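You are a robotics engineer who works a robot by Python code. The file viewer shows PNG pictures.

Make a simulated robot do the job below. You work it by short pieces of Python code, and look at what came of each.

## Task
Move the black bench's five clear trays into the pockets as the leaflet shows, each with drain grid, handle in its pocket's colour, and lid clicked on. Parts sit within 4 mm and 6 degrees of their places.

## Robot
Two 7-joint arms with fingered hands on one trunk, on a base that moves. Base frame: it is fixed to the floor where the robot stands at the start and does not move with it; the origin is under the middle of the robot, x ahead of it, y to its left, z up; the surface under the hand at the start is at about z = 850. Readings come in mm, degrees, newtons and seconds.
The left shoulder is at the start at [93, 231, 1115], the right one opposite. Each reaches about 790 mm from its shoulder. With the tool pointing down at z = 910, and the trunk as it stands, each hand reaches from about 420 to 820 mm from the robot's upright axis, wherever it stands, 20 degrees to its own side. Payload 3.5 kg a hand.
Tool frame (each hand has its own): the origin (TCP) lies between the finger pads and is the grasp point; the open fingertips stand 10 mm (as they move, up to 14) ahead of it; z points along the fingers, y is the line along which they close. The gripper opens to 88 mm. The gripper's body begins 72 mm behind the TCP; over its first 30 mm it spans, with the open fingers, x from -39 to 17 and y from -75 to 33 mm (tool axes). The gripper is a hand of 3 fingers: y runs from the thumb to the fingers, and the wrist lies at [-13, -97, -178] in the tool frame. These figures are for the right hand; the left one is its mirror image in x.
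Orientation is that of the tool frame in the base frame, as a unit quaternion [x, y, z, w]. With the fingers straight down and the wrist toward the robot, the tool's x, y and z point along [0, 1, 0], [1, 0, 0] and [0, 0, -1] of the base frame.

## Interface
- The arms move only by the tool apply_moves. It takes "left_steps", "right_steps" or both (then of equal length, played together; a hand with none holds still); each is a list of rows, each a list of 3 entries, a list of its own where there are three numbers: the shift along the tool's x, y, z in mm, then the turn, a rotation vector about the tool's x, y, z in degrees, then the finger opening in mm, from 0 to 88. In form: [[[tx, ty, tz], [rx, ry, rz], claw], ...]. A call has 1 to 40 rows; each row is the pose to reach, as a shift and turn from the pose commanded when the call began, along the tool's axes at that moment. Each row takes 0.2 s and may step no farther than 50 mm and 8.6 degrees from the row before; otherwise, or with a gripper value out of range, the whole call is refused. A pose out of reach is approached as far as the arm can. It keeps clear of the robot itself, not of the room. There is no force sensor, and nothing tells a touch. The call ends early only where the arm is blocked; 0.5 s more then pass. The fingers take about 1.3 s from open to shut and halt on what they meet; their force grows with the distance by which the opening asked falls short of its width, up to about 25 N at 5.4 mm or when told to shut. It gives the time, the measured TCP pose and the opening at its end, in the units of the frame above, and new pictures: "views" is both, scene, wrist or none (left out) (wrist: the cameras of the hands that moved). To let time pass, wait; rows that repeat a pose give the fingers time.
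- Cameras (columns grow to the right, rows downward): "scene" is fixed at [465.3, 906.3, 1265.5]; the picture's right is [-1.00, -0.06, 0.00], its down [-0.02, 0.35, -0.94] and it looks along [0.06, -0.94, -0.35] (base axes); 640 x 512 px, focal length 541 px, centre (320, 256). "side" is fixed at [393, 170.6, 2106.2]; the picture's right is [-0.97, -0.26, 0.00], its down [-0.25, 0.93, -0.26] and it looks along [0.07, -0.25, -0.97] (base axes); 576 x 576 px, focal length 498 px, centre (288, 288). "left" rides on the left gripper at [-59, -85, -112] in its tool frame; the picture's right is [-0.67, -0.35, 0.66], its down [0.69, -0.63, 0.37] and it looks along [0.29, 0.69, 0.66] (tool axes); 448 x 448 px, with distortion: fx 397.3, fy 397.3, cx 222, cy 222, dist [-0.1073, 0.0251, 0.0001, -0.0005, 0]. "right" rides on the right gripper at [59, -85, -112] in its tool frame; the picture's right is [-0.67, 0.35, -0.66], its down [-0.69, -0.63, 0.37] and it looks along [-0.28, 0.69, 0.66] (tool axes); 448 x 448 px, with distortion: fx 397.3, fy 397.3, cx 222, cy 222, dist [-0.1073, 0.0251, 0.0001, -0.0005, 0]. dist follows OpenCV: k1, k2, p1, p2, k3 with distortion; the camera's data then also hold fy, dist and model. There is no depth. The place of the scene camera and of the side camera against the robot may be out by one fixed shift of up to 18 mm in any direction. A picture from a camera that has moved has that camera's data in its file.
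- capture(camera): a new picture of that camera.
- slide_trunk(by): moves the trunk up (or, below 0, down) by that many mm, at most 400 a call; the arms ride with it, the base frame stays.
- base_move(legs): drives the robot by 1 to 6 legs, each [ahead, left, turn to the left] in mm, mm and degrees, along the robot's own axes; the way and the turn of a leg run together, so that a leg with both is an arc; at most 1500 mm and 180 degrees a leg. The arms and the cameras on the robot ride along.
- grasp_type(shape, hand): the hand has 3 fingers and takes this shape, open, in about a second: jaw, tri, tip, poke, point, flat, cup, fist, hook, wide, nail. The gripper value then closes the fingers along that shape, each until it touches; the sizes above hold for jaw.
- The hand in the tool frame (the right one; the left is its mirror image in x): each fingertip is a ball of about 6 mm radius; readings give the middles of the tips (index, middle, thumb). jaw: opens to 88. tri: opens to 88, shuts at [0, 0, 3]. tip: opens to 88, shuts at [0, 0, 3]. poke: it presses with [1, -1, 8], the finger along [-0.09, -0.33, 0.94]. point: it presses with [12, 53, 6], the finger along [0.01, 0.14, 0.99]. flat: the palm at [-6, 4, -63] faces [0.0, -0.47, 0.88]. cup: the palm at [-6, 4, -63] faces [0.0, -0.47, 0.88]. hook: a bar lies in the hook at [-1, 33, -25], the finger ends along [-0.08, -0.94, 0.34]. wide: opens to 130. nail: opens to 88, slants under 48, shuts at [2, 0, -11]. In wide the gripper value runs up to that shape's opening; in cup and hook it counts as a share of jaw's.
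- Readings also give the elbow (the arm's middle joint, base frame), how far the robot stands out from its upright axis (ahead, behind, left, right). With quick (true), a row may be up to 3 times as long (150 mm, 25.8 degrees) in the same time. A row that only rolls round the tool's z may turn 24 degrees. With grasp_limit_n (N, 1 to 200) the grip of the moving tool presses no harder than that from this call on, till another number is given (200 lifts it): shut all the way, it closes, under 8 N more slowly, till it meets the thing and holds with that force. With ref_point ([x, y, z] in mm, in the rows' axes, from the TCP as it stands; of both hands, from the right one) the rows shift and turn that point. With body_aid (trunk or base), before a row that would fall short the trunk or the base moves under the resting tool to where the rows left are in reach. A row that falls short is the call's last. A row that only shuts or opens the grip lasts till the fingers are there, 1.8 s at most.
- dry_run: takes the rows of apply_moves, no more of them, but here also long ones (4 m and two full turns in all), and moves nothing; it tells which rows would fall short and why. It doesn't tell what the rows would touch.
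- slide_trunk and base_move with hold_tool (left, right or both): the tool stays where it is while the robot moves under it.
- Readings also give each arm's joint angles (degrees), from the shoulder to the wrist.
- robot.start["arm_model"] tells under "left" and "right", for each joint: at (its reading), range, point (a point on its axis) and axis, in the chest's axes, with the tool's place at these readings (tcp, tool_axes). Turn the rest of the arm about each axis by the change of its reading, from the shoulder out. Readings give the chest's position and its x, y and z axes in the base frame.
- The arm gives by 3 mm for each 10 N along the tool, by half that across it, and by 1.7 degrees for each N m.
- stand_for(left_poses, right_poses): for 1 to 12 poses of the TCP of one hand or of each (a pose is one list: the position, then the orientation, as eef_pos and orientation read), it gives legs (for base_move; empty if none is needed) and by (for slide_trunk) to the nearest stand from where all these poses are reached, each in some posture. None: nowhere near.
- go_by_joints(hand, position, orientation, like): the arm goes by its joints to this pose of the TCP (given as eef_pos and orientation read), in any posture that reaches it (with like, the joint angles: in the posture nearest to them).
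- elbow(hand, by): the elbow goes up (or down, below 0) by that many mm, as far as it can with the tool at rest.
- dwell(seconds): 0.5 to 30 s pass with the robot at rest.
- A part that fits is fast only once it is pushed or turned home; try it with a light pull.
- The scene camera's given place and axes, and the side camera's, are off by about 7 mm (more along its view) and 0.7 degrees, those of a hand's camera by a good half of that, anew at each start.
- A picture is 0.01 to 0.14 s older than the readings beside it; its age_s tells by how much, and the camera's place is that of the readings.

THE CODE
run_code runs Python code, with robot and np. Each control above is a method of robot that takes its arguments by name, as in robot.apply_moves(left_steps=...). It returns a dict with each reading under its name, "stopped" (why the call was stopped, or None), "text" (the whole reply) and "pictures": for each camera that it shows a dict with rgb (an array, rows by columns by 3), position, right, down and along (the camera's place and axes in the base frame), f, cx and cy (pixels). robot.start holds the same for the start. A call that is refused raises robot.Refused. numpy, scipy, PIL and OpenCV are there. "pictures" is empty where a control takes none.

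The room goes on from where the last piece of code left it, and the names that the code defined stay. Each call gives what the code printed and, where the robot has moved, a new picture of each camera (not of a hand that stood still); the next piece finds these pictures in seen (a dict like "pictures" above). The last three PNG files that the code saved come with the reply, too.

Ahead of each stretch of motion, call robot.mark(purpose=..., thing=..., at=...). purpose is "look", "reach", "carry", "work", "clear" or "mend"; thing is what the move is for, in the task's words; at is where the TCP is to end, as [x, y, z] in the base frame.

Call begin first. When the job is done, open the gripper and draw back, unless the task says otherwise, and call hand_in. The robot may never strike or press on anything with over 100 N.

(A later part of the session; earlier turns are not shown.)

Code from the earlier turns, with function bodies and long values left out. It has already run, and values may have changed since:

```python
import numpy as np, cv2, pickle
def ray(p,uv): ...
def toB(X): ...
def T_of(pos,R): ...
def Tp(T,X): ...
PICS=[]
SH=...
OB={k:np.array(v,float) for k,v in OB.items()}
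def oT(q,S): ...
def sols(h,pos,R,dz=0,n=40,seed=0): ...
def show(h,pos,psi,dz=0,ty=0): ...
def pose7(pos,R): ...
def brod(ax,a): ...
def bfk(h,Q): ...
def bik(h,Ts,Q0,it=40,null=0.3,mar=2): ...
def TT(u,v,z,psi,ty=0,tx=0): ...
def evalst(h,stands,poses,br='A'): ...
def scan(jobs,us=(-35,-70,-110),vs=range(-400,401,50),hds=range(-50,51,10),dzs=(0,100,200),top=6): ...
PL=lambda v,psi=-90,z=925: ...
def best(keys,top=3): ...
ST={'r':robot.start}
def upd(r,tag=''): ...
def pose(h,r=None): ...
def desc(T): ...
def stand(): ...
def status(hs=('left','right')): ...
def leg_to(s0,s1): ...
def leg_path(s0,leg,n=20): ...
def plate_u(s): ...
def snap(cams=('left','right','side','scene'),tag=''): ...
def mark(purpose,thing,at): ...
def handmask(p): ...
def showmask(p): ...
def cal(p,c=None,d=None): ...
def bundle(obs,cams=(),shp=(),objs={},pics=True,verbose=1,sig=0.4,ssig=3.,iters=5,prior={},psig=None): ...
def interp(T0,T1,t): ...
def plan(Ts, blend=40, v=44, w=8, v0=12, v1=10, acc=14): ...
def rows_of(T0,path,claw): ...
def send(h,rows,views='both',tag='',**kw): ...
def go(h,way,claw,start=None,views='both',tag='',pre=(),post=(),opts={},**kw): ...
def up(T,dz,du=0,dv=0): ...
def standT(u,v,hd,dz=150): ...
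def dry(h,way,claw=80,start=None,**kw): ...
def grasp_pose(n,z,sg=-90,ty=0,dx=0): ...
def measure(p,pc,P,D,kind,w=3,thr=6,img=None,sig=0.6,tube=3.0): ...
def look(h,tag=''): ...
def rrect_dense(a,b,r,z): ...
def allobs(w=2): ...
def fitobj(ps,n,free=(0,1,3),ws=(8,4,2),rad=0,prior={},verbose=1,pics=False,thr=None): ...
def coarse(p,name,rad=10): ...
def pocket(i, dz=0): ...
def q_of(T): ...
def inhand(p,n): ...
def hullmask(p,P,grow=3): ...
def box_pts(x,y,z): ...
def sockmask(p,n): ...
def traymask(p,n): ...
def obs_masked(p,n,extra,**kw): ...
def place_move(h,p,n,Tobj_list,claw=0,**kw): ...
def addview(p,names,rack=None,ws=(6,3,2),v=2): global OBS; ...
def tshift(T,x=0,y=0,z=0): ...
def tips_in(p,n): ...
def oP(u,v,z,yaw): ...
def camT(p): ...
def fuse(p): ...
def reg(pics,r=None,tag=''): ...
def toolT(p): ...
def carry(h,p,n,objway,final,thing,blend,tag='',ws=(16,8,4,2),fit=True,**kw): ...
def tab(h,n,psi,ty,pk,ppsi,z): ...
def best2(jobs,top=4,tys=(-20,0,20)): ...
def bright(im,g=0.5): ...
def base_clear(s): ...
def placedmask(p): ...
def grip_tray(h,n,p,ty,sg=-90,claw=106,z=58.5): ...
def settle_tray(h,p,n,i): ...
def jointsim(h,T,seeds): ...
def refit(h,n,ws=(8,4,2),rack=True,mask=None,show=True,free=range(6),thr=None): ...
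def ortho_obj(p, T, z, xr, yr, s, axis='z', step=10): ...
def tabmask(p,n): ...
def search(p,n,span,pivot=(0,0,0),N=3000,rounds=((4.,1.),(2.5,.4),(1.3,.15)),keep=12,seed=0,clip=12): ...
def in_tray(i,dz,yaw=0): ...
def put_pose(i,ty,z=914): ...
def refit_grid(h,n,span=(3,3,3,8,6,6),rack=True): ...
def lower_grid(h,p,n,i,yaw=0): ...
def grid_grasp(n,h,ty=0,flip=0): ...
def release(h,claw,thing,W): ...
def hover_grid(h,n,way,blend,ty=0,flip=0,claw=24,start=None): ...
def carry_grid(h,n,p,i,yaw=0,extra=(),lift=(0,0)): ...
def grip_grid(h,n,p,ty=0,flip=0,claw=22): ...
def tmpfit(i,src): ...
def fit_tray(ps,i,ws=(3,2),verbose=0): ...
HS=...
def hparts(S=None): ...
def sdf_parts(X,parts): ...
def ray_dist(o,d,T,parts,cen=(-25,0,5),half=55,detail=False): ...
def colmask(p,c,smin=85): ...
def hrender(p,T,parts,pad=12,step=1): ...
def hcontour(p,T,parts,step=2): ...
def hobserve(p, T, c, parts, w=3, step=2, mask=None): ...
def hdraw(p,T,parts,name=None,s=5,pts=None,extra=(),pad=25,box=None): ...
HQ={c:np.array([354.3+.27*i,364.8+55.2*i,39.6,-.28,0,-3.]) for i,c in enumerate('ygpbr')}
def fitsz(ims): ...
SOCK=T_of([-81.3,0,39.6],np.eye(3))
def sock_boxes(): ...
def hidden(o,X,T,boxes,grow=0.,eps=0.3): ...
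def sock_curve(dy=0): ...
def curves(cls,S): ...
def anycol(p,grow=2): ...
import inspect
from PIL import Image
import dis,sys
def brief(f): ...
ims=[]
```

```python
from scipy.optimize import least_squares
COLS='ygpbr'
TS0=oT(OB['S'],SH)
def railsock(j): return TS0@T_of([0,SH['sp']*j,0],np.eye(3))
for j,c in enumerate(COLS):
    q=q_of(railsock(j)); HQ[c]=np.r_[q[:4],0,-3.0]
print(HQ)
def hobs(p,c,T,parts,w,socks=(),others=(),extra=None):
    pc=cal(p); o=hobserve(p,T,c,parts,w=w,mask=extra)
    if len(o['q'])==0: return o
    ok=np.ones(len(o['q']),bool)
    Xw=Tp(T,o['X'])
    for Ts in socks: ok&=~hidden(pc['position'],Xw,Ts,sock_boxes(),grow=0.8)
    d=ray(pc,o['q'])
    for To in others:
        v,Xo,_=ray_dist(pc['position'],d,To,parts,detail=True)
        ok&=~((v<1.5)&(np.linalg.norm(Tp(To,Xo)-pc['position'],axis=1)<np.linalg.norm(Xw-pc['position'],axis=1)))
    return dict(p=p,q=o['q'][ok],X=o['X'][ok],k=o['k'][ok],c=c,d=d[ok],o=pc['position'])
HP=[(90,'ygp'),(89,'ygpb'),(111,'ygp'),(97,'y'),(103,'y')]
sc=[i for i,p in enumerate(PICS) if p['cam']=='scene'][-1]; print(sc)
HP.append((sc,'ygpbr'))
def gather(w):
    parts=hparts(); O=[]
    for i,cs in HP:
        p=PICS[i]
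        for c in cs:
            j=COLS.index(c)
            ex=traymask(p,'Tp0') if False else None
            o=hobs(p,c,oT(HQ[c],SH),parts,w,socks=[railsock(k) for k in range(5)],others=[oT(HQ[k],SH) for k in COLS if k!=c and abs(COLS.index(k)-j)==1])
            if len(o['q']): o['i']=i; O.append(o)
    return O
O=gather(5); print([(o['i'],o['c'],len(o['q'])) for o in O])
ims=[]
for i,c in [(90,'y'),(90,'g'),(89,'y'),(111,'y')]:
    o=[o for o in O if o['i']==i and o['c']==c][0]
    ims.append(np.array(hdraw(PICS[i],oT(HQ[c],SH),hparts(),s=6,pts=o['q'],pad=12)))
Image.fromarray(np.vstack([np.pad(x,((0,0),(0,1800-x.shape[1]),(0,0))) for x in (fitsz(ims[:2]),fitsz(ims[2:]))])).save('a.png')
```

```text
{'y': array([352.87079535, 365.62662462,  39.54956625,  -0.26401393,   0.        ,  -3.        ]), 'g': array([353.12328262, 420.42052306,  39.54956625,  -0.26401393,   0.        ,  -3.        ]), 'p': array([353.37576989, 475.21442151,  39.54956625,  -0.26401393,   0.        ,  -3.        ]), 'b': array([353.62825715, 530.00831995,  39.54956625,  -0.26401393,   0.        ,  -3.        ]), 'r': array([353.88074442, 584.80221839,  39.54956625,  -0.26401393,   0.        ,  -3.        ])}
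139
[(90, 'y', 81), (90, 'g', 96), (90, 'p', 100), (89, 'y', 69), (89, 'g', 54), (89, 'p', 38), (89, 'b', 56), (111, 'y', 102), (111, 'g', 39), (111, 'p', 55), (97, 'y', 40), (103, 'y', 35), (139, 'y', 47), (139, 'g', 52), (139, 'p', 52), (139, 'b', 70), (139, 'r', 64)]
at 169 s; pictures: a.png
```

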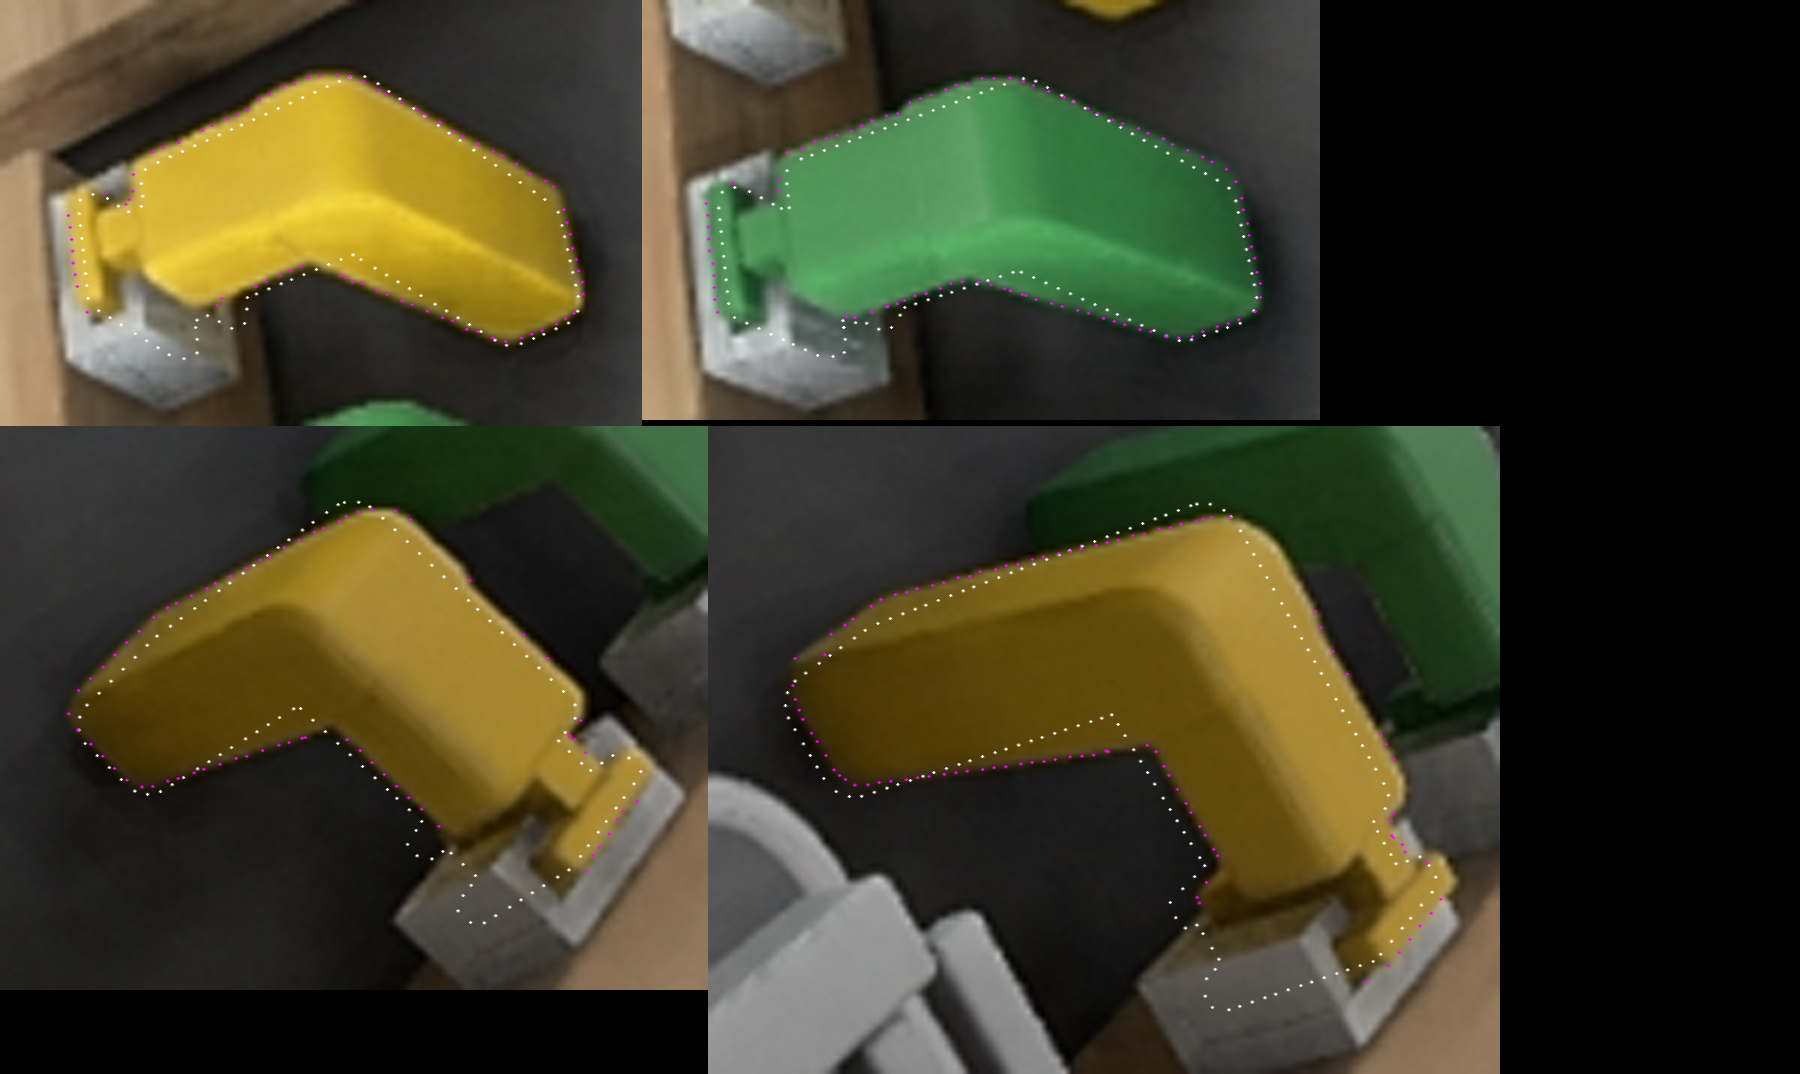

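```python
def sdf_part(X,part):
    c,R,h,r=part; q=np.abs((X-c)@R)-(h-r)
    return np.linalg.norm(np.maximum(q,0),axis=1)+np.minimum(q.max(1),0)-r
def rd_fast(o,d,T,parts,X0,k=None):
    # min SDF along ray, searched round the former nearest point X0 (object frame)
    Ti=np.linalg.inv(T); oo=Tp(Ti,np.atleast_2d(o)); dd=d@Ti[:3,:3].T
    t0=((X0-oo)*dd).sum(1); best=None
    for part in parts:
        a=t0-45; b=t0+45
        for _ in range(18):
            m1=a+(b-a)*.381966; m2=b-(b-a)*.381966
            l=sdf_part(oo+dd*m1[:,None],part)<sdf_part(oo+dd*m2[:,None],part)
            b=np.where(l,m2,b); a=np.where(l,a,m1)
        v=sdf_part(oo+dd*((a+b)/2)[:,None],part); best=v if best is None else np.minimum(best,v)
    return best
def fit_shape(O,keys,sig=3.0):
    cs=sorted({o['c'] for o in O}); 
    x0=np.r_[[HS[k] for k in keys],np.concatenate([HQ[c] for c in cs])]
    pri={c:np.r_[q_of(railsock(COLS.index(c)))[:4],0,-3.0] for c in cs}
    grp={c:(np.concatenate([np.tile(o['o'],(len(o['d']),1)) for o in O if o['c']==c]),np.concatenate([o['d'] for o in O if o['c']==c]),np.concatenate([o['X'] for o in O if o['c']==c])) for c in cs}
    def f(x):
        S=dict(HS); S.update(zip(keys,x)); parts=hparts(S); r=[]
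        for n,c in enumerate(cs):
            q=x[len(keys)+6*n:][:6]; oo,dd,XX=grp[c]
            r.append(rd_fast(oo,dd,oT(q,SH),parts,XX)/0.35); r.append((q-pri[c])/[0.6,0.6,0.3,1.5,1,1.0])
        r.append((x[:len(keys)]-x0[:len(keys)])/sig)
        return np.concatenate(r)
    s=least_squares(f,x0,loss='soft_l1',diff_step=None,x_scale=1.0,max_nfev=12,jac=lambda x:np.stack([(f(x+0.03*e)-f(x-0.03*e))/0.06 for e in np.eye(len(x))],1))
    HS.update({k:float(v) for k,v in zip(keys,s.x)})
    for n,c in enumerate(cs): HQ[c]=s.x[len(keys)+6*n:][:6]
    print('med',np.median(abs(s.fun))*0.35,{k:round(HS[k],2) for k in keys})
    for c in cs: print(c,np.round(HQ[c],2),np.round(HQ[c]-pri[c],2))
import time;t=time.time()
HS.update(ga=10.0,gx=-44.0,ax1=44)
keys=['gx','gz','ga','gy','gl','gr','gt','ay','az0','az1','ar','nx','hz','hy','px','py','pz0']
fit_shape(gather(6),keys); print(time.time()-t)
fit_shape(gather(3),keys); O=gather(2.5)
ims=[]
for i,c in [(90,'y'),(90,'g'),(89,'y'),(111,'y')]:
    o=[o for o in O if o['i']==i and o['c']==c][0]
    ims.append(np.array(hdraw(PICS[i],oT(HQ[c],SH),hparts(),s=6,pts=o['q'],pad=12)))
Image.fromarray(np.vstack([np.pad(x,((0,0),(0,1800-x.shape[1]),(0,0))) for x in (fitsz(ims[:2]),fitsz(ims[2:]))])).save('a.png')
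```

```text
med 0.1927310790916339 {'gx': -43.99, 'gz': -4.0, 'ga': 9.29, 'gy': 12.34, 'gl': 29.29, 'gr': 4.22, 'gt': 9.15, 'ay': 10.76, 'az0': 13.07, 'az1': 26.82, 'ar': 0.36, 'nx': 10.34, 'hz': 27.21, 'hy': 10.64, 'px': 11.65, 'py': 8.71, 'pz0': 2.17}
b [354.14 530.47  40.42  -0.23  -0.45  -1.78] [ 0.51  0.46  0.87  0.04 -0.45  1.22]
g [353.53 420.35  40.17  -0.1   -0.18  -1.77] [ 0.41 -0.08  0.62  0.16 -0.18  1.23]
p [353.83 475.15  40.17  -0.15  -0.18  -1.87] [ 0.46 -0.06  0.62  0.12 -0.18  1.13]
r [354.44 584.68  40.05  -0.22  -0.26  -2.1 ] [ 0.56 -0.12  0.5   0.05 -0.26  0.9 ]
y [353.14 365.51  40.15  -0.44   0.11  -1.32] [ 0.27 -0.11  0.6  -0.17  0.11  1.68]
46.17768931388855
med 0.16645108754130522 {'gx': -44.03, 'gz': -3.02, 'ga': 9.37, 'gy': 12.45, 'gl': 29.67, 'gr': 4.58, 'gt': 9.49, 'ay': 10.74, 'az0': 13.82, 'az1': 27.4, 'ar': -1.55, 'nx': 9.88, 'hz': 27.78, 'hy': 10.5, 'px': 11.26, 'py': 8.48, 'pz0': 0.44}
b [354.23 530.25  39.84  -0.59  -0.53  -2.1 ] [ 0.61  0.24  0.29 -0.33 -0.53  0.9 ]
g [353.65 420.59  39.62   0.24  -0.17  -2.05] [ 0.52  0.17  0.07  0.5  -0.17  0.95]
p [353.94 475.24  39.81  -0.03  -0.2   -2.18] [ 0.56  0.02  0.26  0.23 -0.2   0.82]
r [354.22 585.    39.77  -1.13   0.13  -1.48] [ 0.34  0.2   0.22 -0.87  0.13  1.52]
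y [353.23 365.59  39.66  -0.34  -0.01  -1.72] [ 0.36 -0.04  0.11 -0.08 -0.01  1.28]
at 169 s; pictures: a.png
```

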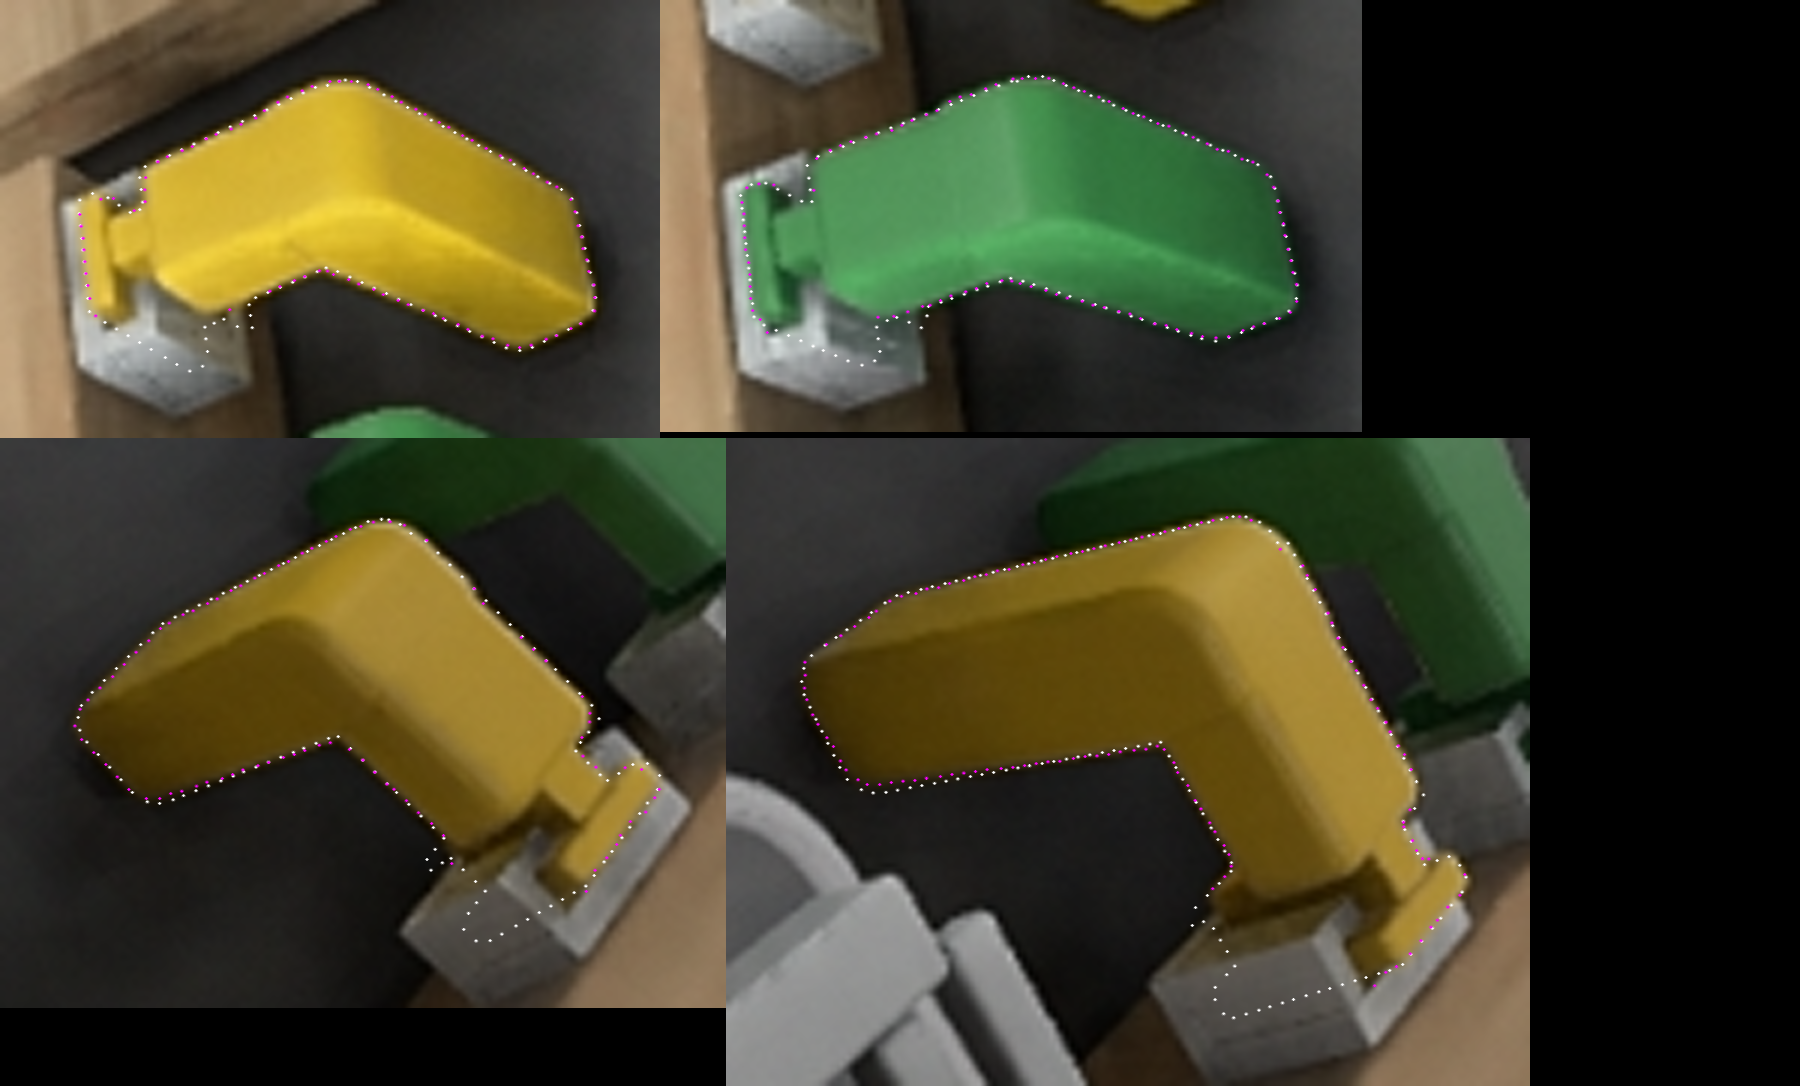

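```python
HS['ar']=1.5; HS['ay']=11.0; HS['az0']=13.3; HS['az1']=27.6; HS['pz0']=2.0; HS['hy']=10.2
T0=pose('right'); W=TT(360,-112,1000,90)
way=[up(T0,60),W]
dry('right',way,22,blend=25)
T0=release('right',22,'drain grid',W)
go('right',[up(T0,60),W],22,blend=25,v=36,v0=8,tag='right parked')
status()
```

```text
dry 5 rows: every row is in reach
5 rows; end uvz [ 362.1 -114.1  998.9] psi 90.54 zaxis [ 0.004 -0.001 -1.   ] gap 21.4 | err [ 2.1 -2.1 -1.1] 0.60 deg q [  42.   37.  -24.   97.  117. -109.  -14.]
t 171.9 stand [-84.8  45.2  -2.9] chest [-69.9, 81.5, 1248.8] trunk [-325.0, 130.0]
left uvz [ 433.7  302.5 1073. ] psi -100.33 zaxis [-0.002 -0.    -1.   ] gap 93.6 q [72.8, 67.0, -66.5, 74.1, 156.6, -95.2, -51.0] elbow [ 187.  488. 1266.]
right uvz [ 362.1 -114.1  998.9] psi 90.54 zaxis [ 0.004 -0.001 -1.   ] gap 21.4 q [41.6, 37.4, -24.0, 96.6, 116.8, -108.8, -13.7] elbow [ 137. -351. 1083.]
at 172 s; pictures: scene, right, side
```

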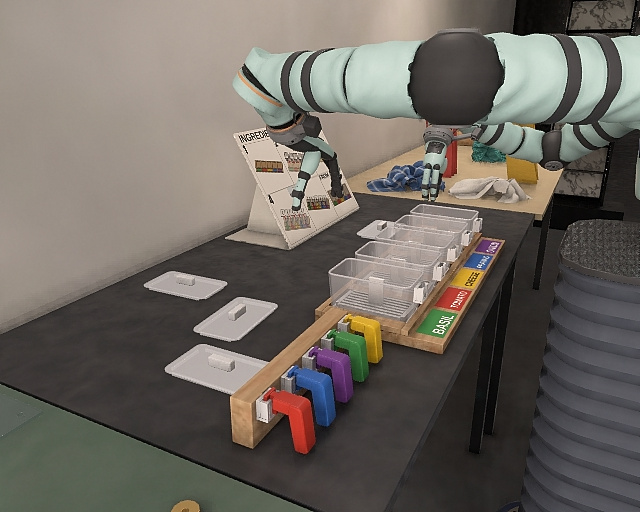

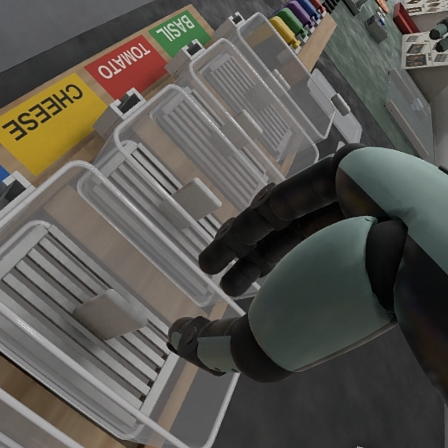

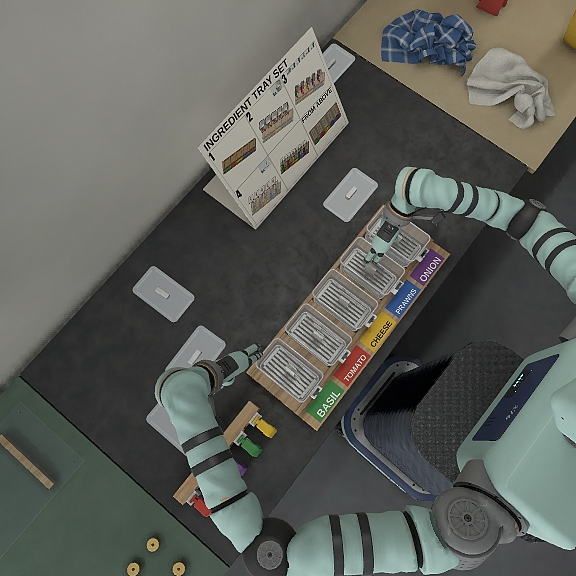

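```python
CN=dict(y='yellow',g='green',p='purple',b='blue',r='red'); PK=dict(g=0,r=1,y=2,b=3,p=4)
def hgrasp(q,x=-24.0,z=22.0):
    P=toB(Tp(oT(q,SH),np.array([[x,0,z]]))[0]); return TT(P[0],P[1],P[2],-90+q[3])
G=hgrasp(HQ['y']); print(desc(G))
way=[up(G,70),up(G,26)]
r=dry('left',way+[G],36,blend=[35,0])
if 'every row' in r['text']:
    mark('reach','yellow handle',G[:3,3])
    go('left',way,[93,50,36,36],blend=35,v=42,tag='over yellow')
    status()
```

```text
uvz [328.6 365.7 910.2] psi -90.34 zaxis [ 0.  0. -1.]
dry 8 rows: every row is in reach
7 rows; end uvz [329.4 367.  938.2] psi -90.04 zaxis [ 0.  0. -1.] gap 34.4 | err [0.8 1.2 2. ] 0.30 deg q [ 47.  83. -66.  96. 145. -64. -66.]
t 173.8 stand [-84.8  45.2  -2.9] chest [-68.8, 80.6, 1248.5] trunk [-325.0, 130.0]
left uvz [329.4 367.  938.2] psi -90.04 zaxis [ 0.  0. -1.] gap 34.4 q [46.8, 82.7, -65.7, 96.1, 144.6, -64.2, -66.5] elbow [  90.  556. 1234.]
right uvz [ 361.9 -112.6  999.2] psi 90.54 zaxis [ 0.004 -0.001 -1.   ] gap 21.4 q [41.8, 37.4, -24.0, 96.5, 117.0, -108.9, -13.6] elbow [ 142. -351. 1083.]
at 174 s; pictures: scene, left, side
```

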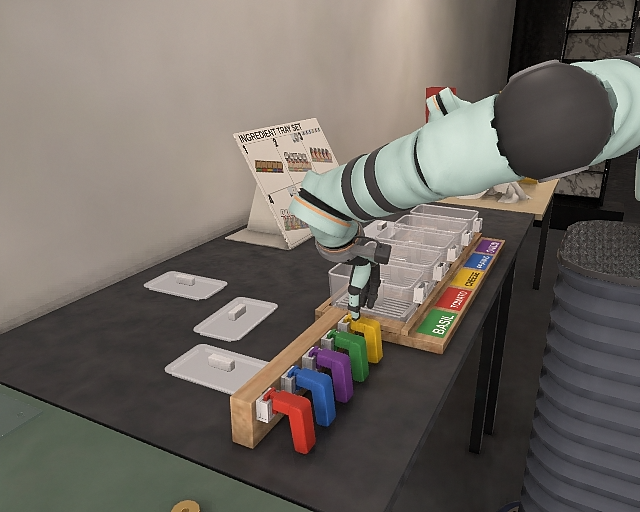

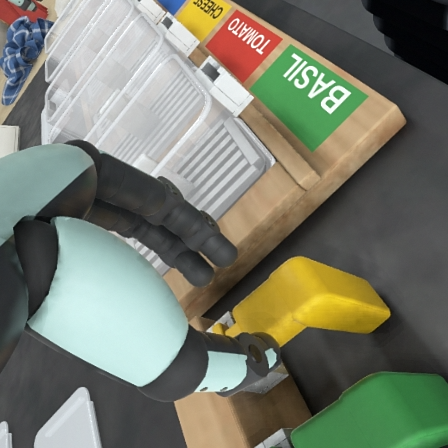

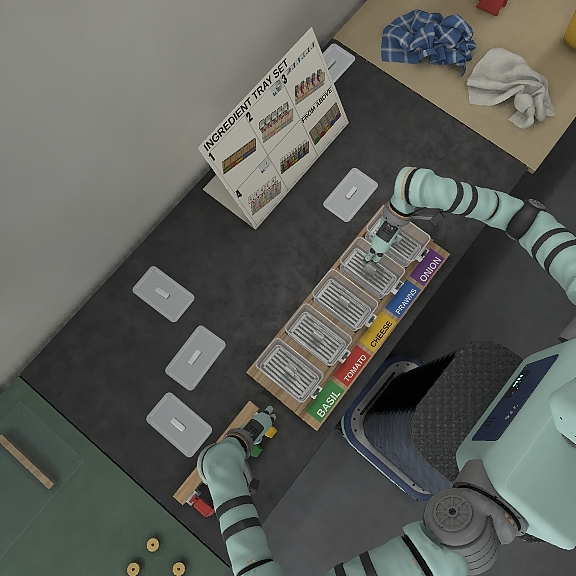

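```python
def fit_cam_handles(p,cs,ws=(6,3,2),sig=(1.5,1.5,1.5,.3,.3,.3),socks=None,poses=None):
    parts=hparts(); poses=poses or {c:oT(HQ[c],SH) for c in cs}
    if socks is None: socks=[railsock(k) for k in range(5)]
    p['d']=np.zeros(6) if p.get('d') is None else p['d']
    for w in ws:
        O=[hobs(p,c,poses[c],parts,w,socks=socks,others=[poses[k] for k in cs if k!=c]) for c in cs]
        O=[o for o in O if len(o['q'])]
        def f(d):
            pc=cal(p,d=d)
            return np.concatenate([rd_fast(pc['position'],ray(pc,o['q']),poses[o['c']],parts,o['X'])/0.3 for o in O]+[d/np.array(sig)])
        s=least_squares(f,p['d'],loss='soft_l1',max_nfev=8,jac=lambda x:np.stack([(f(x+0.02*e)-f(x-0.02*e))/0.04 for e in np.eye(6)],1)); p['d']=s.x
    print('cam d',np.round(p['d'],2),'n',[len(o['q']) for o in O],'med',round(np.median(abs(s.fun))*.3,2)); return O
def hshow(p,T,O=None,name='a.png',s=5,pad=30,extra=()):
    return hdraw(p,T,hparts(),name=name,s=s,pts=None if O is None else np.concatenate([o['q'] for o in O]),pad=pad,extra=extra)
def tips_h(p,T,h='left'):
    r=ST['r']; k=[k for k in r if k.startswith(h) and 'tip' in k][0]
    X=np.array(r[k]); 
    if abs(X).max()>200: X=Tp(np.linalg.inv(pose(h)),X)
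    Y=Tp(np.linalg.inv(T)@toolT(p),X); D=np.linalg.inv(T)@toolT(p)
    print('TCP in handle',np.round(D[:3,3],1),'tips',np.round(Y,1).tolist(),'gap',r[h+'_finger_gap']); return Y
print([k for k in ST['r'] if k.startswith('left')])
p=ST['pics']['left']; O=fit_cam_handles(p,'yg'); hshow(p,oT(HQ['y'],SH),O,pad=60,s=4); tips_h(p,oT(HQ['y'],SH)); print(desc(toolT(p)))
```

```text
['left_eef_pos', 'left_orientation', 'left_finger_gap', 'left_shape', 'left_fingertips', 'left_joint angles', 'left_elbow', "left joints allow a turn about the tool's z of"]
cam d [ 0.32 -0.87  1.23 -0.13  0.23  0.03] n [144, 72] med 0.11
TCP in handle [-22.6  -0.2  48.6] tips [[-27.7, -21.9, 45.5], [-14.0, -23.2, 45.2], [-23.0, 22.3, 46.8]] gap 34.4
uvz [329.2 365.6 936.8] psi -90.03 zaxis [-0.001  0.003 -1.   ]
at 174 s; pictures: a.png
```

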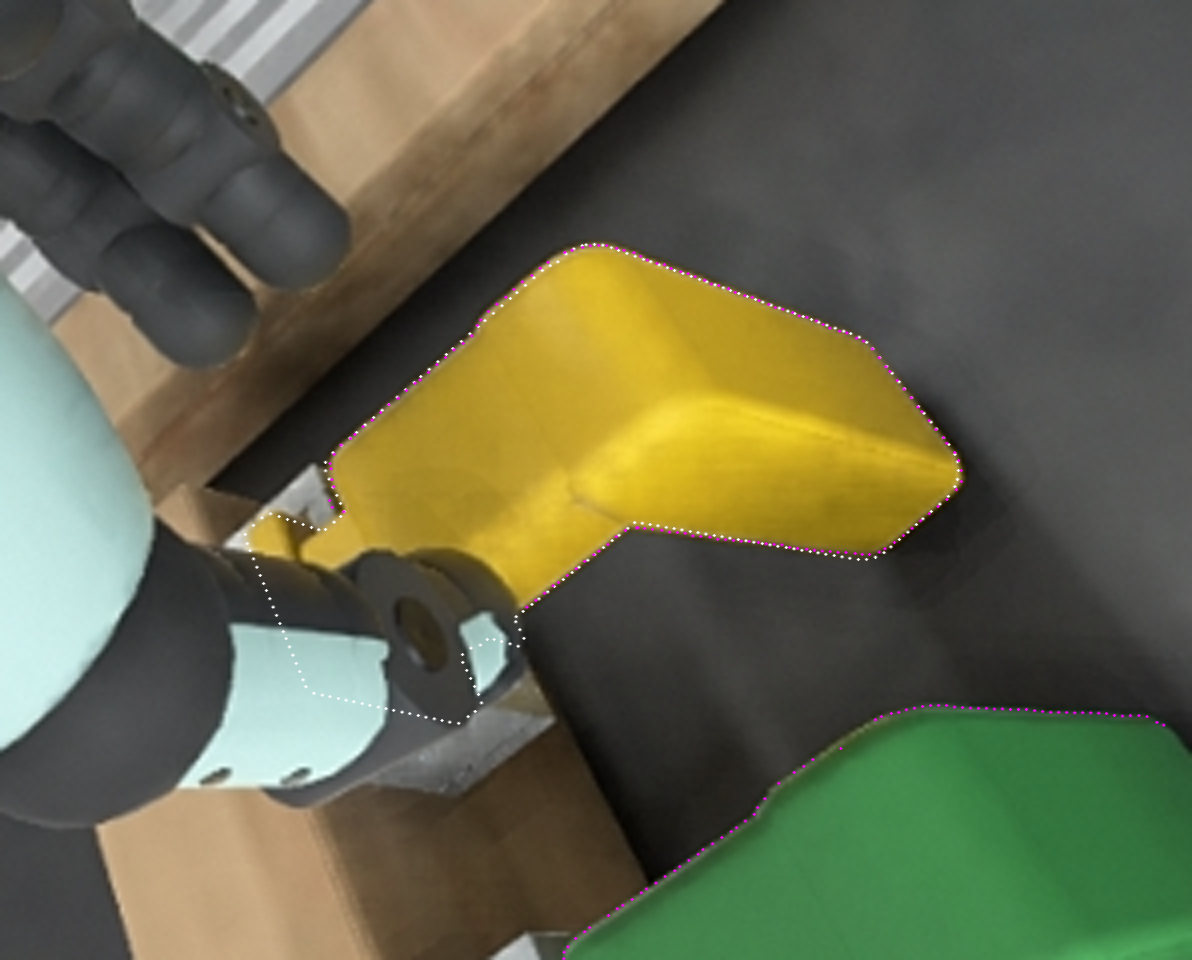

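```python
G=hgrasp(HQ['y'],x=-23.6,z=22.3)
mark('reach','yellow handle',G[:3,3])
go('left',[G],34.4,start=toolT(p),v=14,v0=8,v1=6,post=[0,0,0],opts=dict(grasp_limit_n=10),tag='yellow gripped')
p=ST['pics']['left']
def fit_handle(ps,c,q0,ws=(6,3,2),sig=(2,2,2,3,3,3),socks=(),qp=None,masks=None,verbose=True):
    parts=hparts(); q=np.array(q0,float); qp=np.array(q0 if qp is None else qp,float)
    for w in ws:
        O=[hobs(p,c,oT(q,SH),parts,w,socks=socks,extra=None if masks is None else masks[i]) for i,p in enumerate(ps)]; O=[o for o in O if len(o['q'])]
        sg=[np.maximum(0.2,0.25*np.linalg.norm(o['o']-oT(q,SH)[:3,3])/o['p']['f']/0.45) for o in O]
        def f(x):
            T=oT(x,SH); return np.concatenate([rd_fast(o['o'],o['d'],T,parts,o['X'])/s_ for o,s_ in zip(O,sg)]+[(x-qp)/np.array(sig)])
        s=least_squares(f,q,loss='soft_l1',max_nfev=8,jac=lambda x:np.stack([(f(x+0.02*e)-f(x-0.02*e))/0.04 for e in np.eye(6)],1)); q=s.x
    C=np.linalg.inv(s.jac.T@s.jac)
    if verbose: print('handle',np.round(q,2),'sd',np.round(np.sqrt(np.diag(C)),2),'n',[len(o['q']) for o in O],'med',round(np.median(abs(s.fun)),2))
    return q,O
O=fit_cam_handles(p,'yg'); hshow(p,oT(HQ['y'],SH),O,pad=60,s=4); tips_h(p,oT(HQ['y'],SH)); print(desc(toolT(p)))
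q,O=fit_handle([p],'y',HQ['y'],socks=[railsock(0)])
```

```text
6 rows; end uvz [328.1 366.1 911.1] psi -90.51 zaxis [-0.002 -0.    -1.   ] gap 16.4 | err [-0.8  0.4  0.6] 0.21 deg q [ 44.  80. -66.  93. 143. -63. -69.]
cam d [ 3.27  0.94  0.26  0.48 -1.05  0.65] n [124, 99] med 0.2
TCP in handle [-24.1  -0.7  22.8] tips [[-29.3, -14.0, 20.2], [-15.0, -15.1, 20.0], [-22.7, 16.2, 19.8]] gap 16.4
uvz [328.5 365.  911. ] psi -90.87 zaxis [ 0.016 -0.015 -1.   ]
handle [352.66 366.62  42.29  -1.39  -1.49  -1.79] sd [0.11 0.53 0.46 0.49 0.23 0.18] n [125] med 0.53
at 177 s; pictures: scene, left, side, a.png
```

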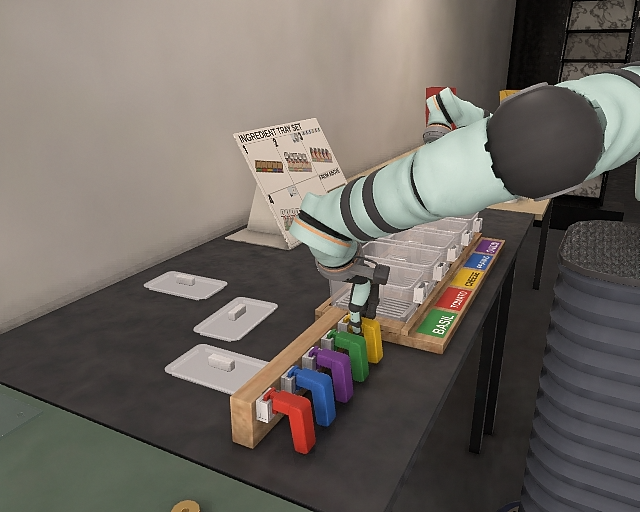

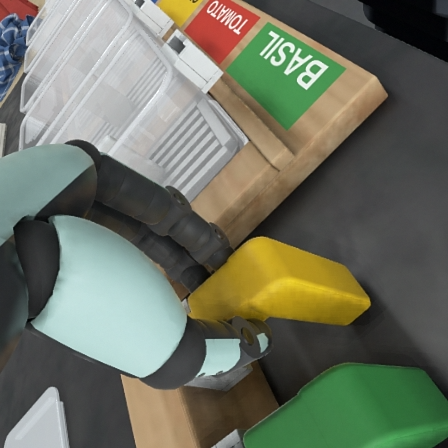

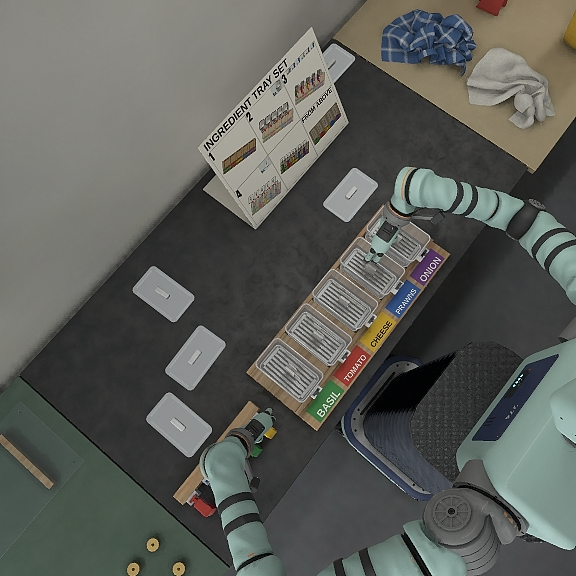

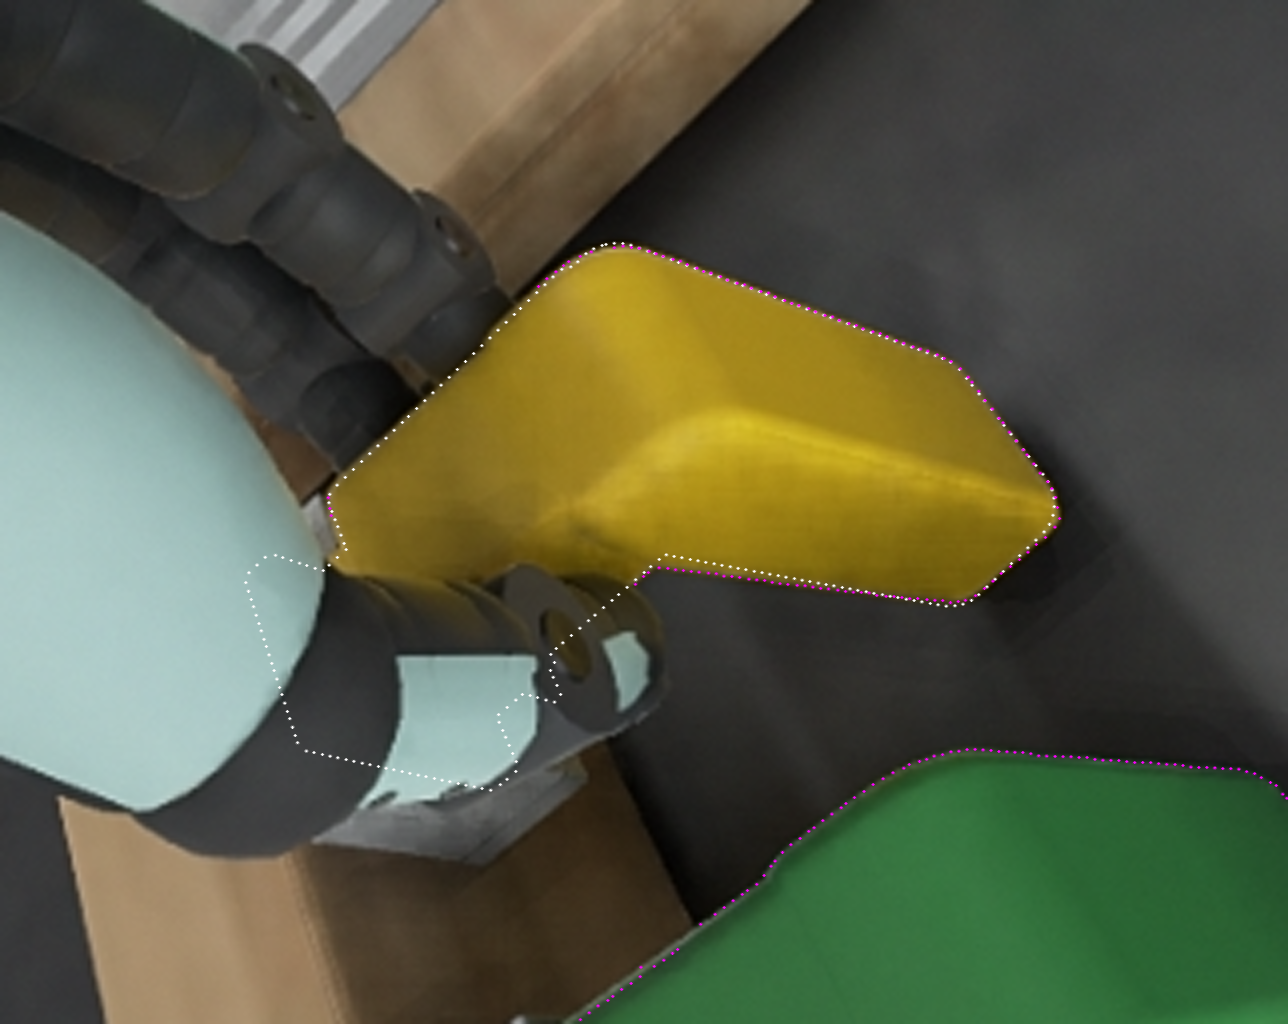

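```python
p['d']=np.zeros(6)
fit_cam_handles(p,'g',sig=(.7,.7,.7,.15,.15,.15))
q,O=fit_handle([p],'y',HQ['y'],socks=[railsock(0)],sig=(1,1,1.5,3,3,3)); tips_h(p,oT(q,SH))
HH={}; HH['y']=np.linalg.inv(toolT(p))@oT(q,SH)
def sockT(i,dz=0): return up(oT(OB['Tp%d'%i],SH)@SOCK,dz)
def hcarry(c,p,hov=30,H=105,mid=None):
    Tt=toolT(p); Hi=np.linalg.inv(HH[c]); i=PK[c]
    way=[up(Tt,H)]+(mid or [])+[sockT(i,H)@Hi,sockT(i,hov)@Hi]; fin=sockT(i)@Hi
    bl=[45]+[60]*len(mid or [])+[45]
    r=dry('left',way+[fin],0,blend=bl+[0]); print(desc(fin))
    if 'every row' not in r['text']: return False
    mark('carry',CN[c]+' handle',fin[:3,3])
    go('left',way,0,start=Tt,blend=bl,v=42,v0=7,v1=7,tag=c+' over socket'); return True
Tt=toolT(p); Hi=np.linalg.inv(HH['y'])
r=dry('left',[up(Tt,105),sockT(2,105)@Hi,sockT(2,30)@Hi,sockT(2)@Hi],0,blend=[45,45,0]); print(r['text'][:900])
print(evalst('left',[(-84.8,45.2,-2.9,150)],[sockT(i,z)@Hi for i in (2,3,4) for z in (0,105)]))
```

```text
cam d [0.47 0.54 0.29 0.22 0.02 0.23] n [100] med 0.11
handle [352.53 366.53  41.26  -1.81  -0.65  -0.88] sd [0.1  0.5  0.46 0.48 0.23 0.18] n [126] med 0.55
TCP in handle [-23.6  -2.2  20.7] tips [[-28.5, -15.6, 17.8], [-14.2, -16.3, 17.5], [-22.7, 14.8, 18.2]] gap 16.4
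dry 15 rows: every row is in reach
every row is in reach
left fingertips at the last pose, as now bent (base frame): [[227.0, -107.0, 924.0], [240.0, -113.0, 924.0], [244.0, -81.0, 925.0]]
(array([[[ 46.06058627,  30.85672453, -57.63671619, 109.66294526,  83.83825698, -76.29030391,   8.7505104 ],
        [ 59.56459301,  35.55601783, -54.38441742, 117.17165546,  97.1843279 , -82.63221717,  21.47317139],
        [ 73.75188707,  19.07600246, -83.49777201,  93.50864158,  82.41071904, -50.2665382 ,  18.47230649],
        [ 76.395353  ,  21.25400369, -68.34701968, 100.83831608,  92.66365131, -69.33492705,  25.35938527],
        [ 78.25596909,  -2.26110876, -81.53171617,  67.08943261,  89.26517882, -50.31024063,  11.00616385],
        [ 89.53610658,   3.25443529, -75.67441262,  75.85856107,  98.06503292, -58.76620317,  19.31571191]]]), array([[34.33705474, 26.82834454, 42.07600246, 43.16168392, 20.73889124, 26.25443529]]))
at 177 s; pictures: scene, side
```

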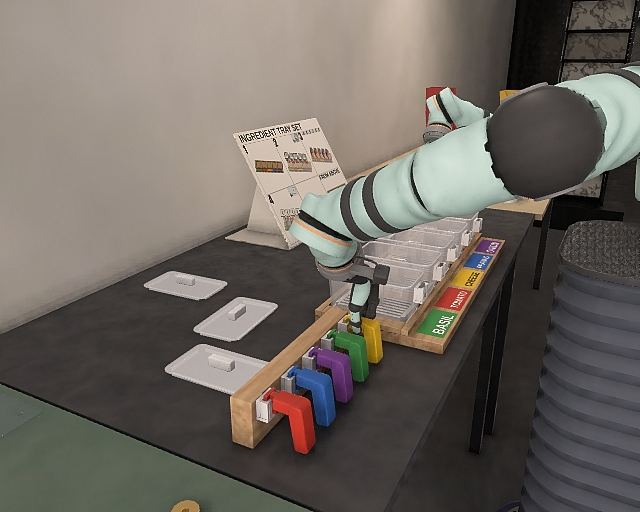

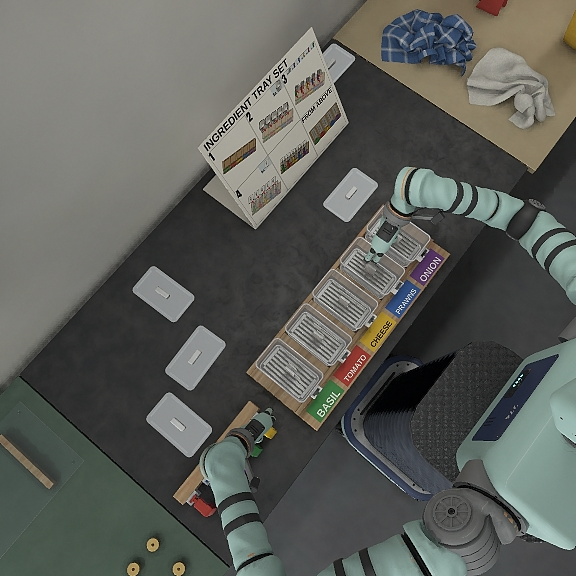

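```python
def hcarry(c,p,hov=30,H=105,mid=None):
    Tt=toolT(p); Hi=np.linalg.inv(HH[c]); i=PK[c]
    way=[up(Tt,H)]+(mid or [])+[up(sockT(i,H),0,-4)@Hi,sockT(i,hov)@Hi]; fin=sockT(i)@Hi
    bl=[45]+[60]*len(mid or [])+[40]
    r=dry('left',way+[fin],0,blend=bl+[0]); print(desc(fin))
    if 'every row' not in r['text']: return False
    mark('carry',CN[c]+' handle',fin[:3,3])
    go('left',way,0,start=Tt,blend=bl,v=42,v0=7,v1=7,tag=c+' over socket'); return True
hcarry('y',p)
pl=ST['pics']['left']; pr=look('right','y over socket'); status()
Image.fromarray(fitsz([pl['rgb'],pr['rgb']])).resize((1792,896),Image.LANCZOS).save('b.png')
```

```text
dry 15 rows: every row is in reach
uvz [256.1   6.  927.6] psi -89.53 zaxis [-0.015  0.01  -1.   ]
16 rows; end uvz [257.3   6.3 956.9] psi -89.12 zaxis [-0.016  0.009 -1.   ] gap 16.5 | err [ 1.2  0.3 -0.7] 0.42 deg q [ 71.  41. -81. 114.  85. -52.  16.]
t 180.3 stand [-84.8  45.2  -2.9] chest [-69.3, 79.5, 1249.7] trunk [-325.0, 130.0]
left uvz [257.3   6.3 956.9] psi -89.12 zaxis [-0.016  0.009 -1.   ] gap 16.5 q [71.0, 40.7, -80.7, 114.1, 85.4, -51.8, 16.1] elbow [ 241.  386. 1190.]
right uvz [ 362.2 -115.   997.9] psi 90.54 zaxis [ 0.004  0.001 -1.   ] gap 21.4 q [41.6, 37.2, -24.0, 96.4, 116.8, -108.8, -13.9] elbow [ 142. -353. 1083.]
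at 180 s; pictures: scene, left, side, b.png
```

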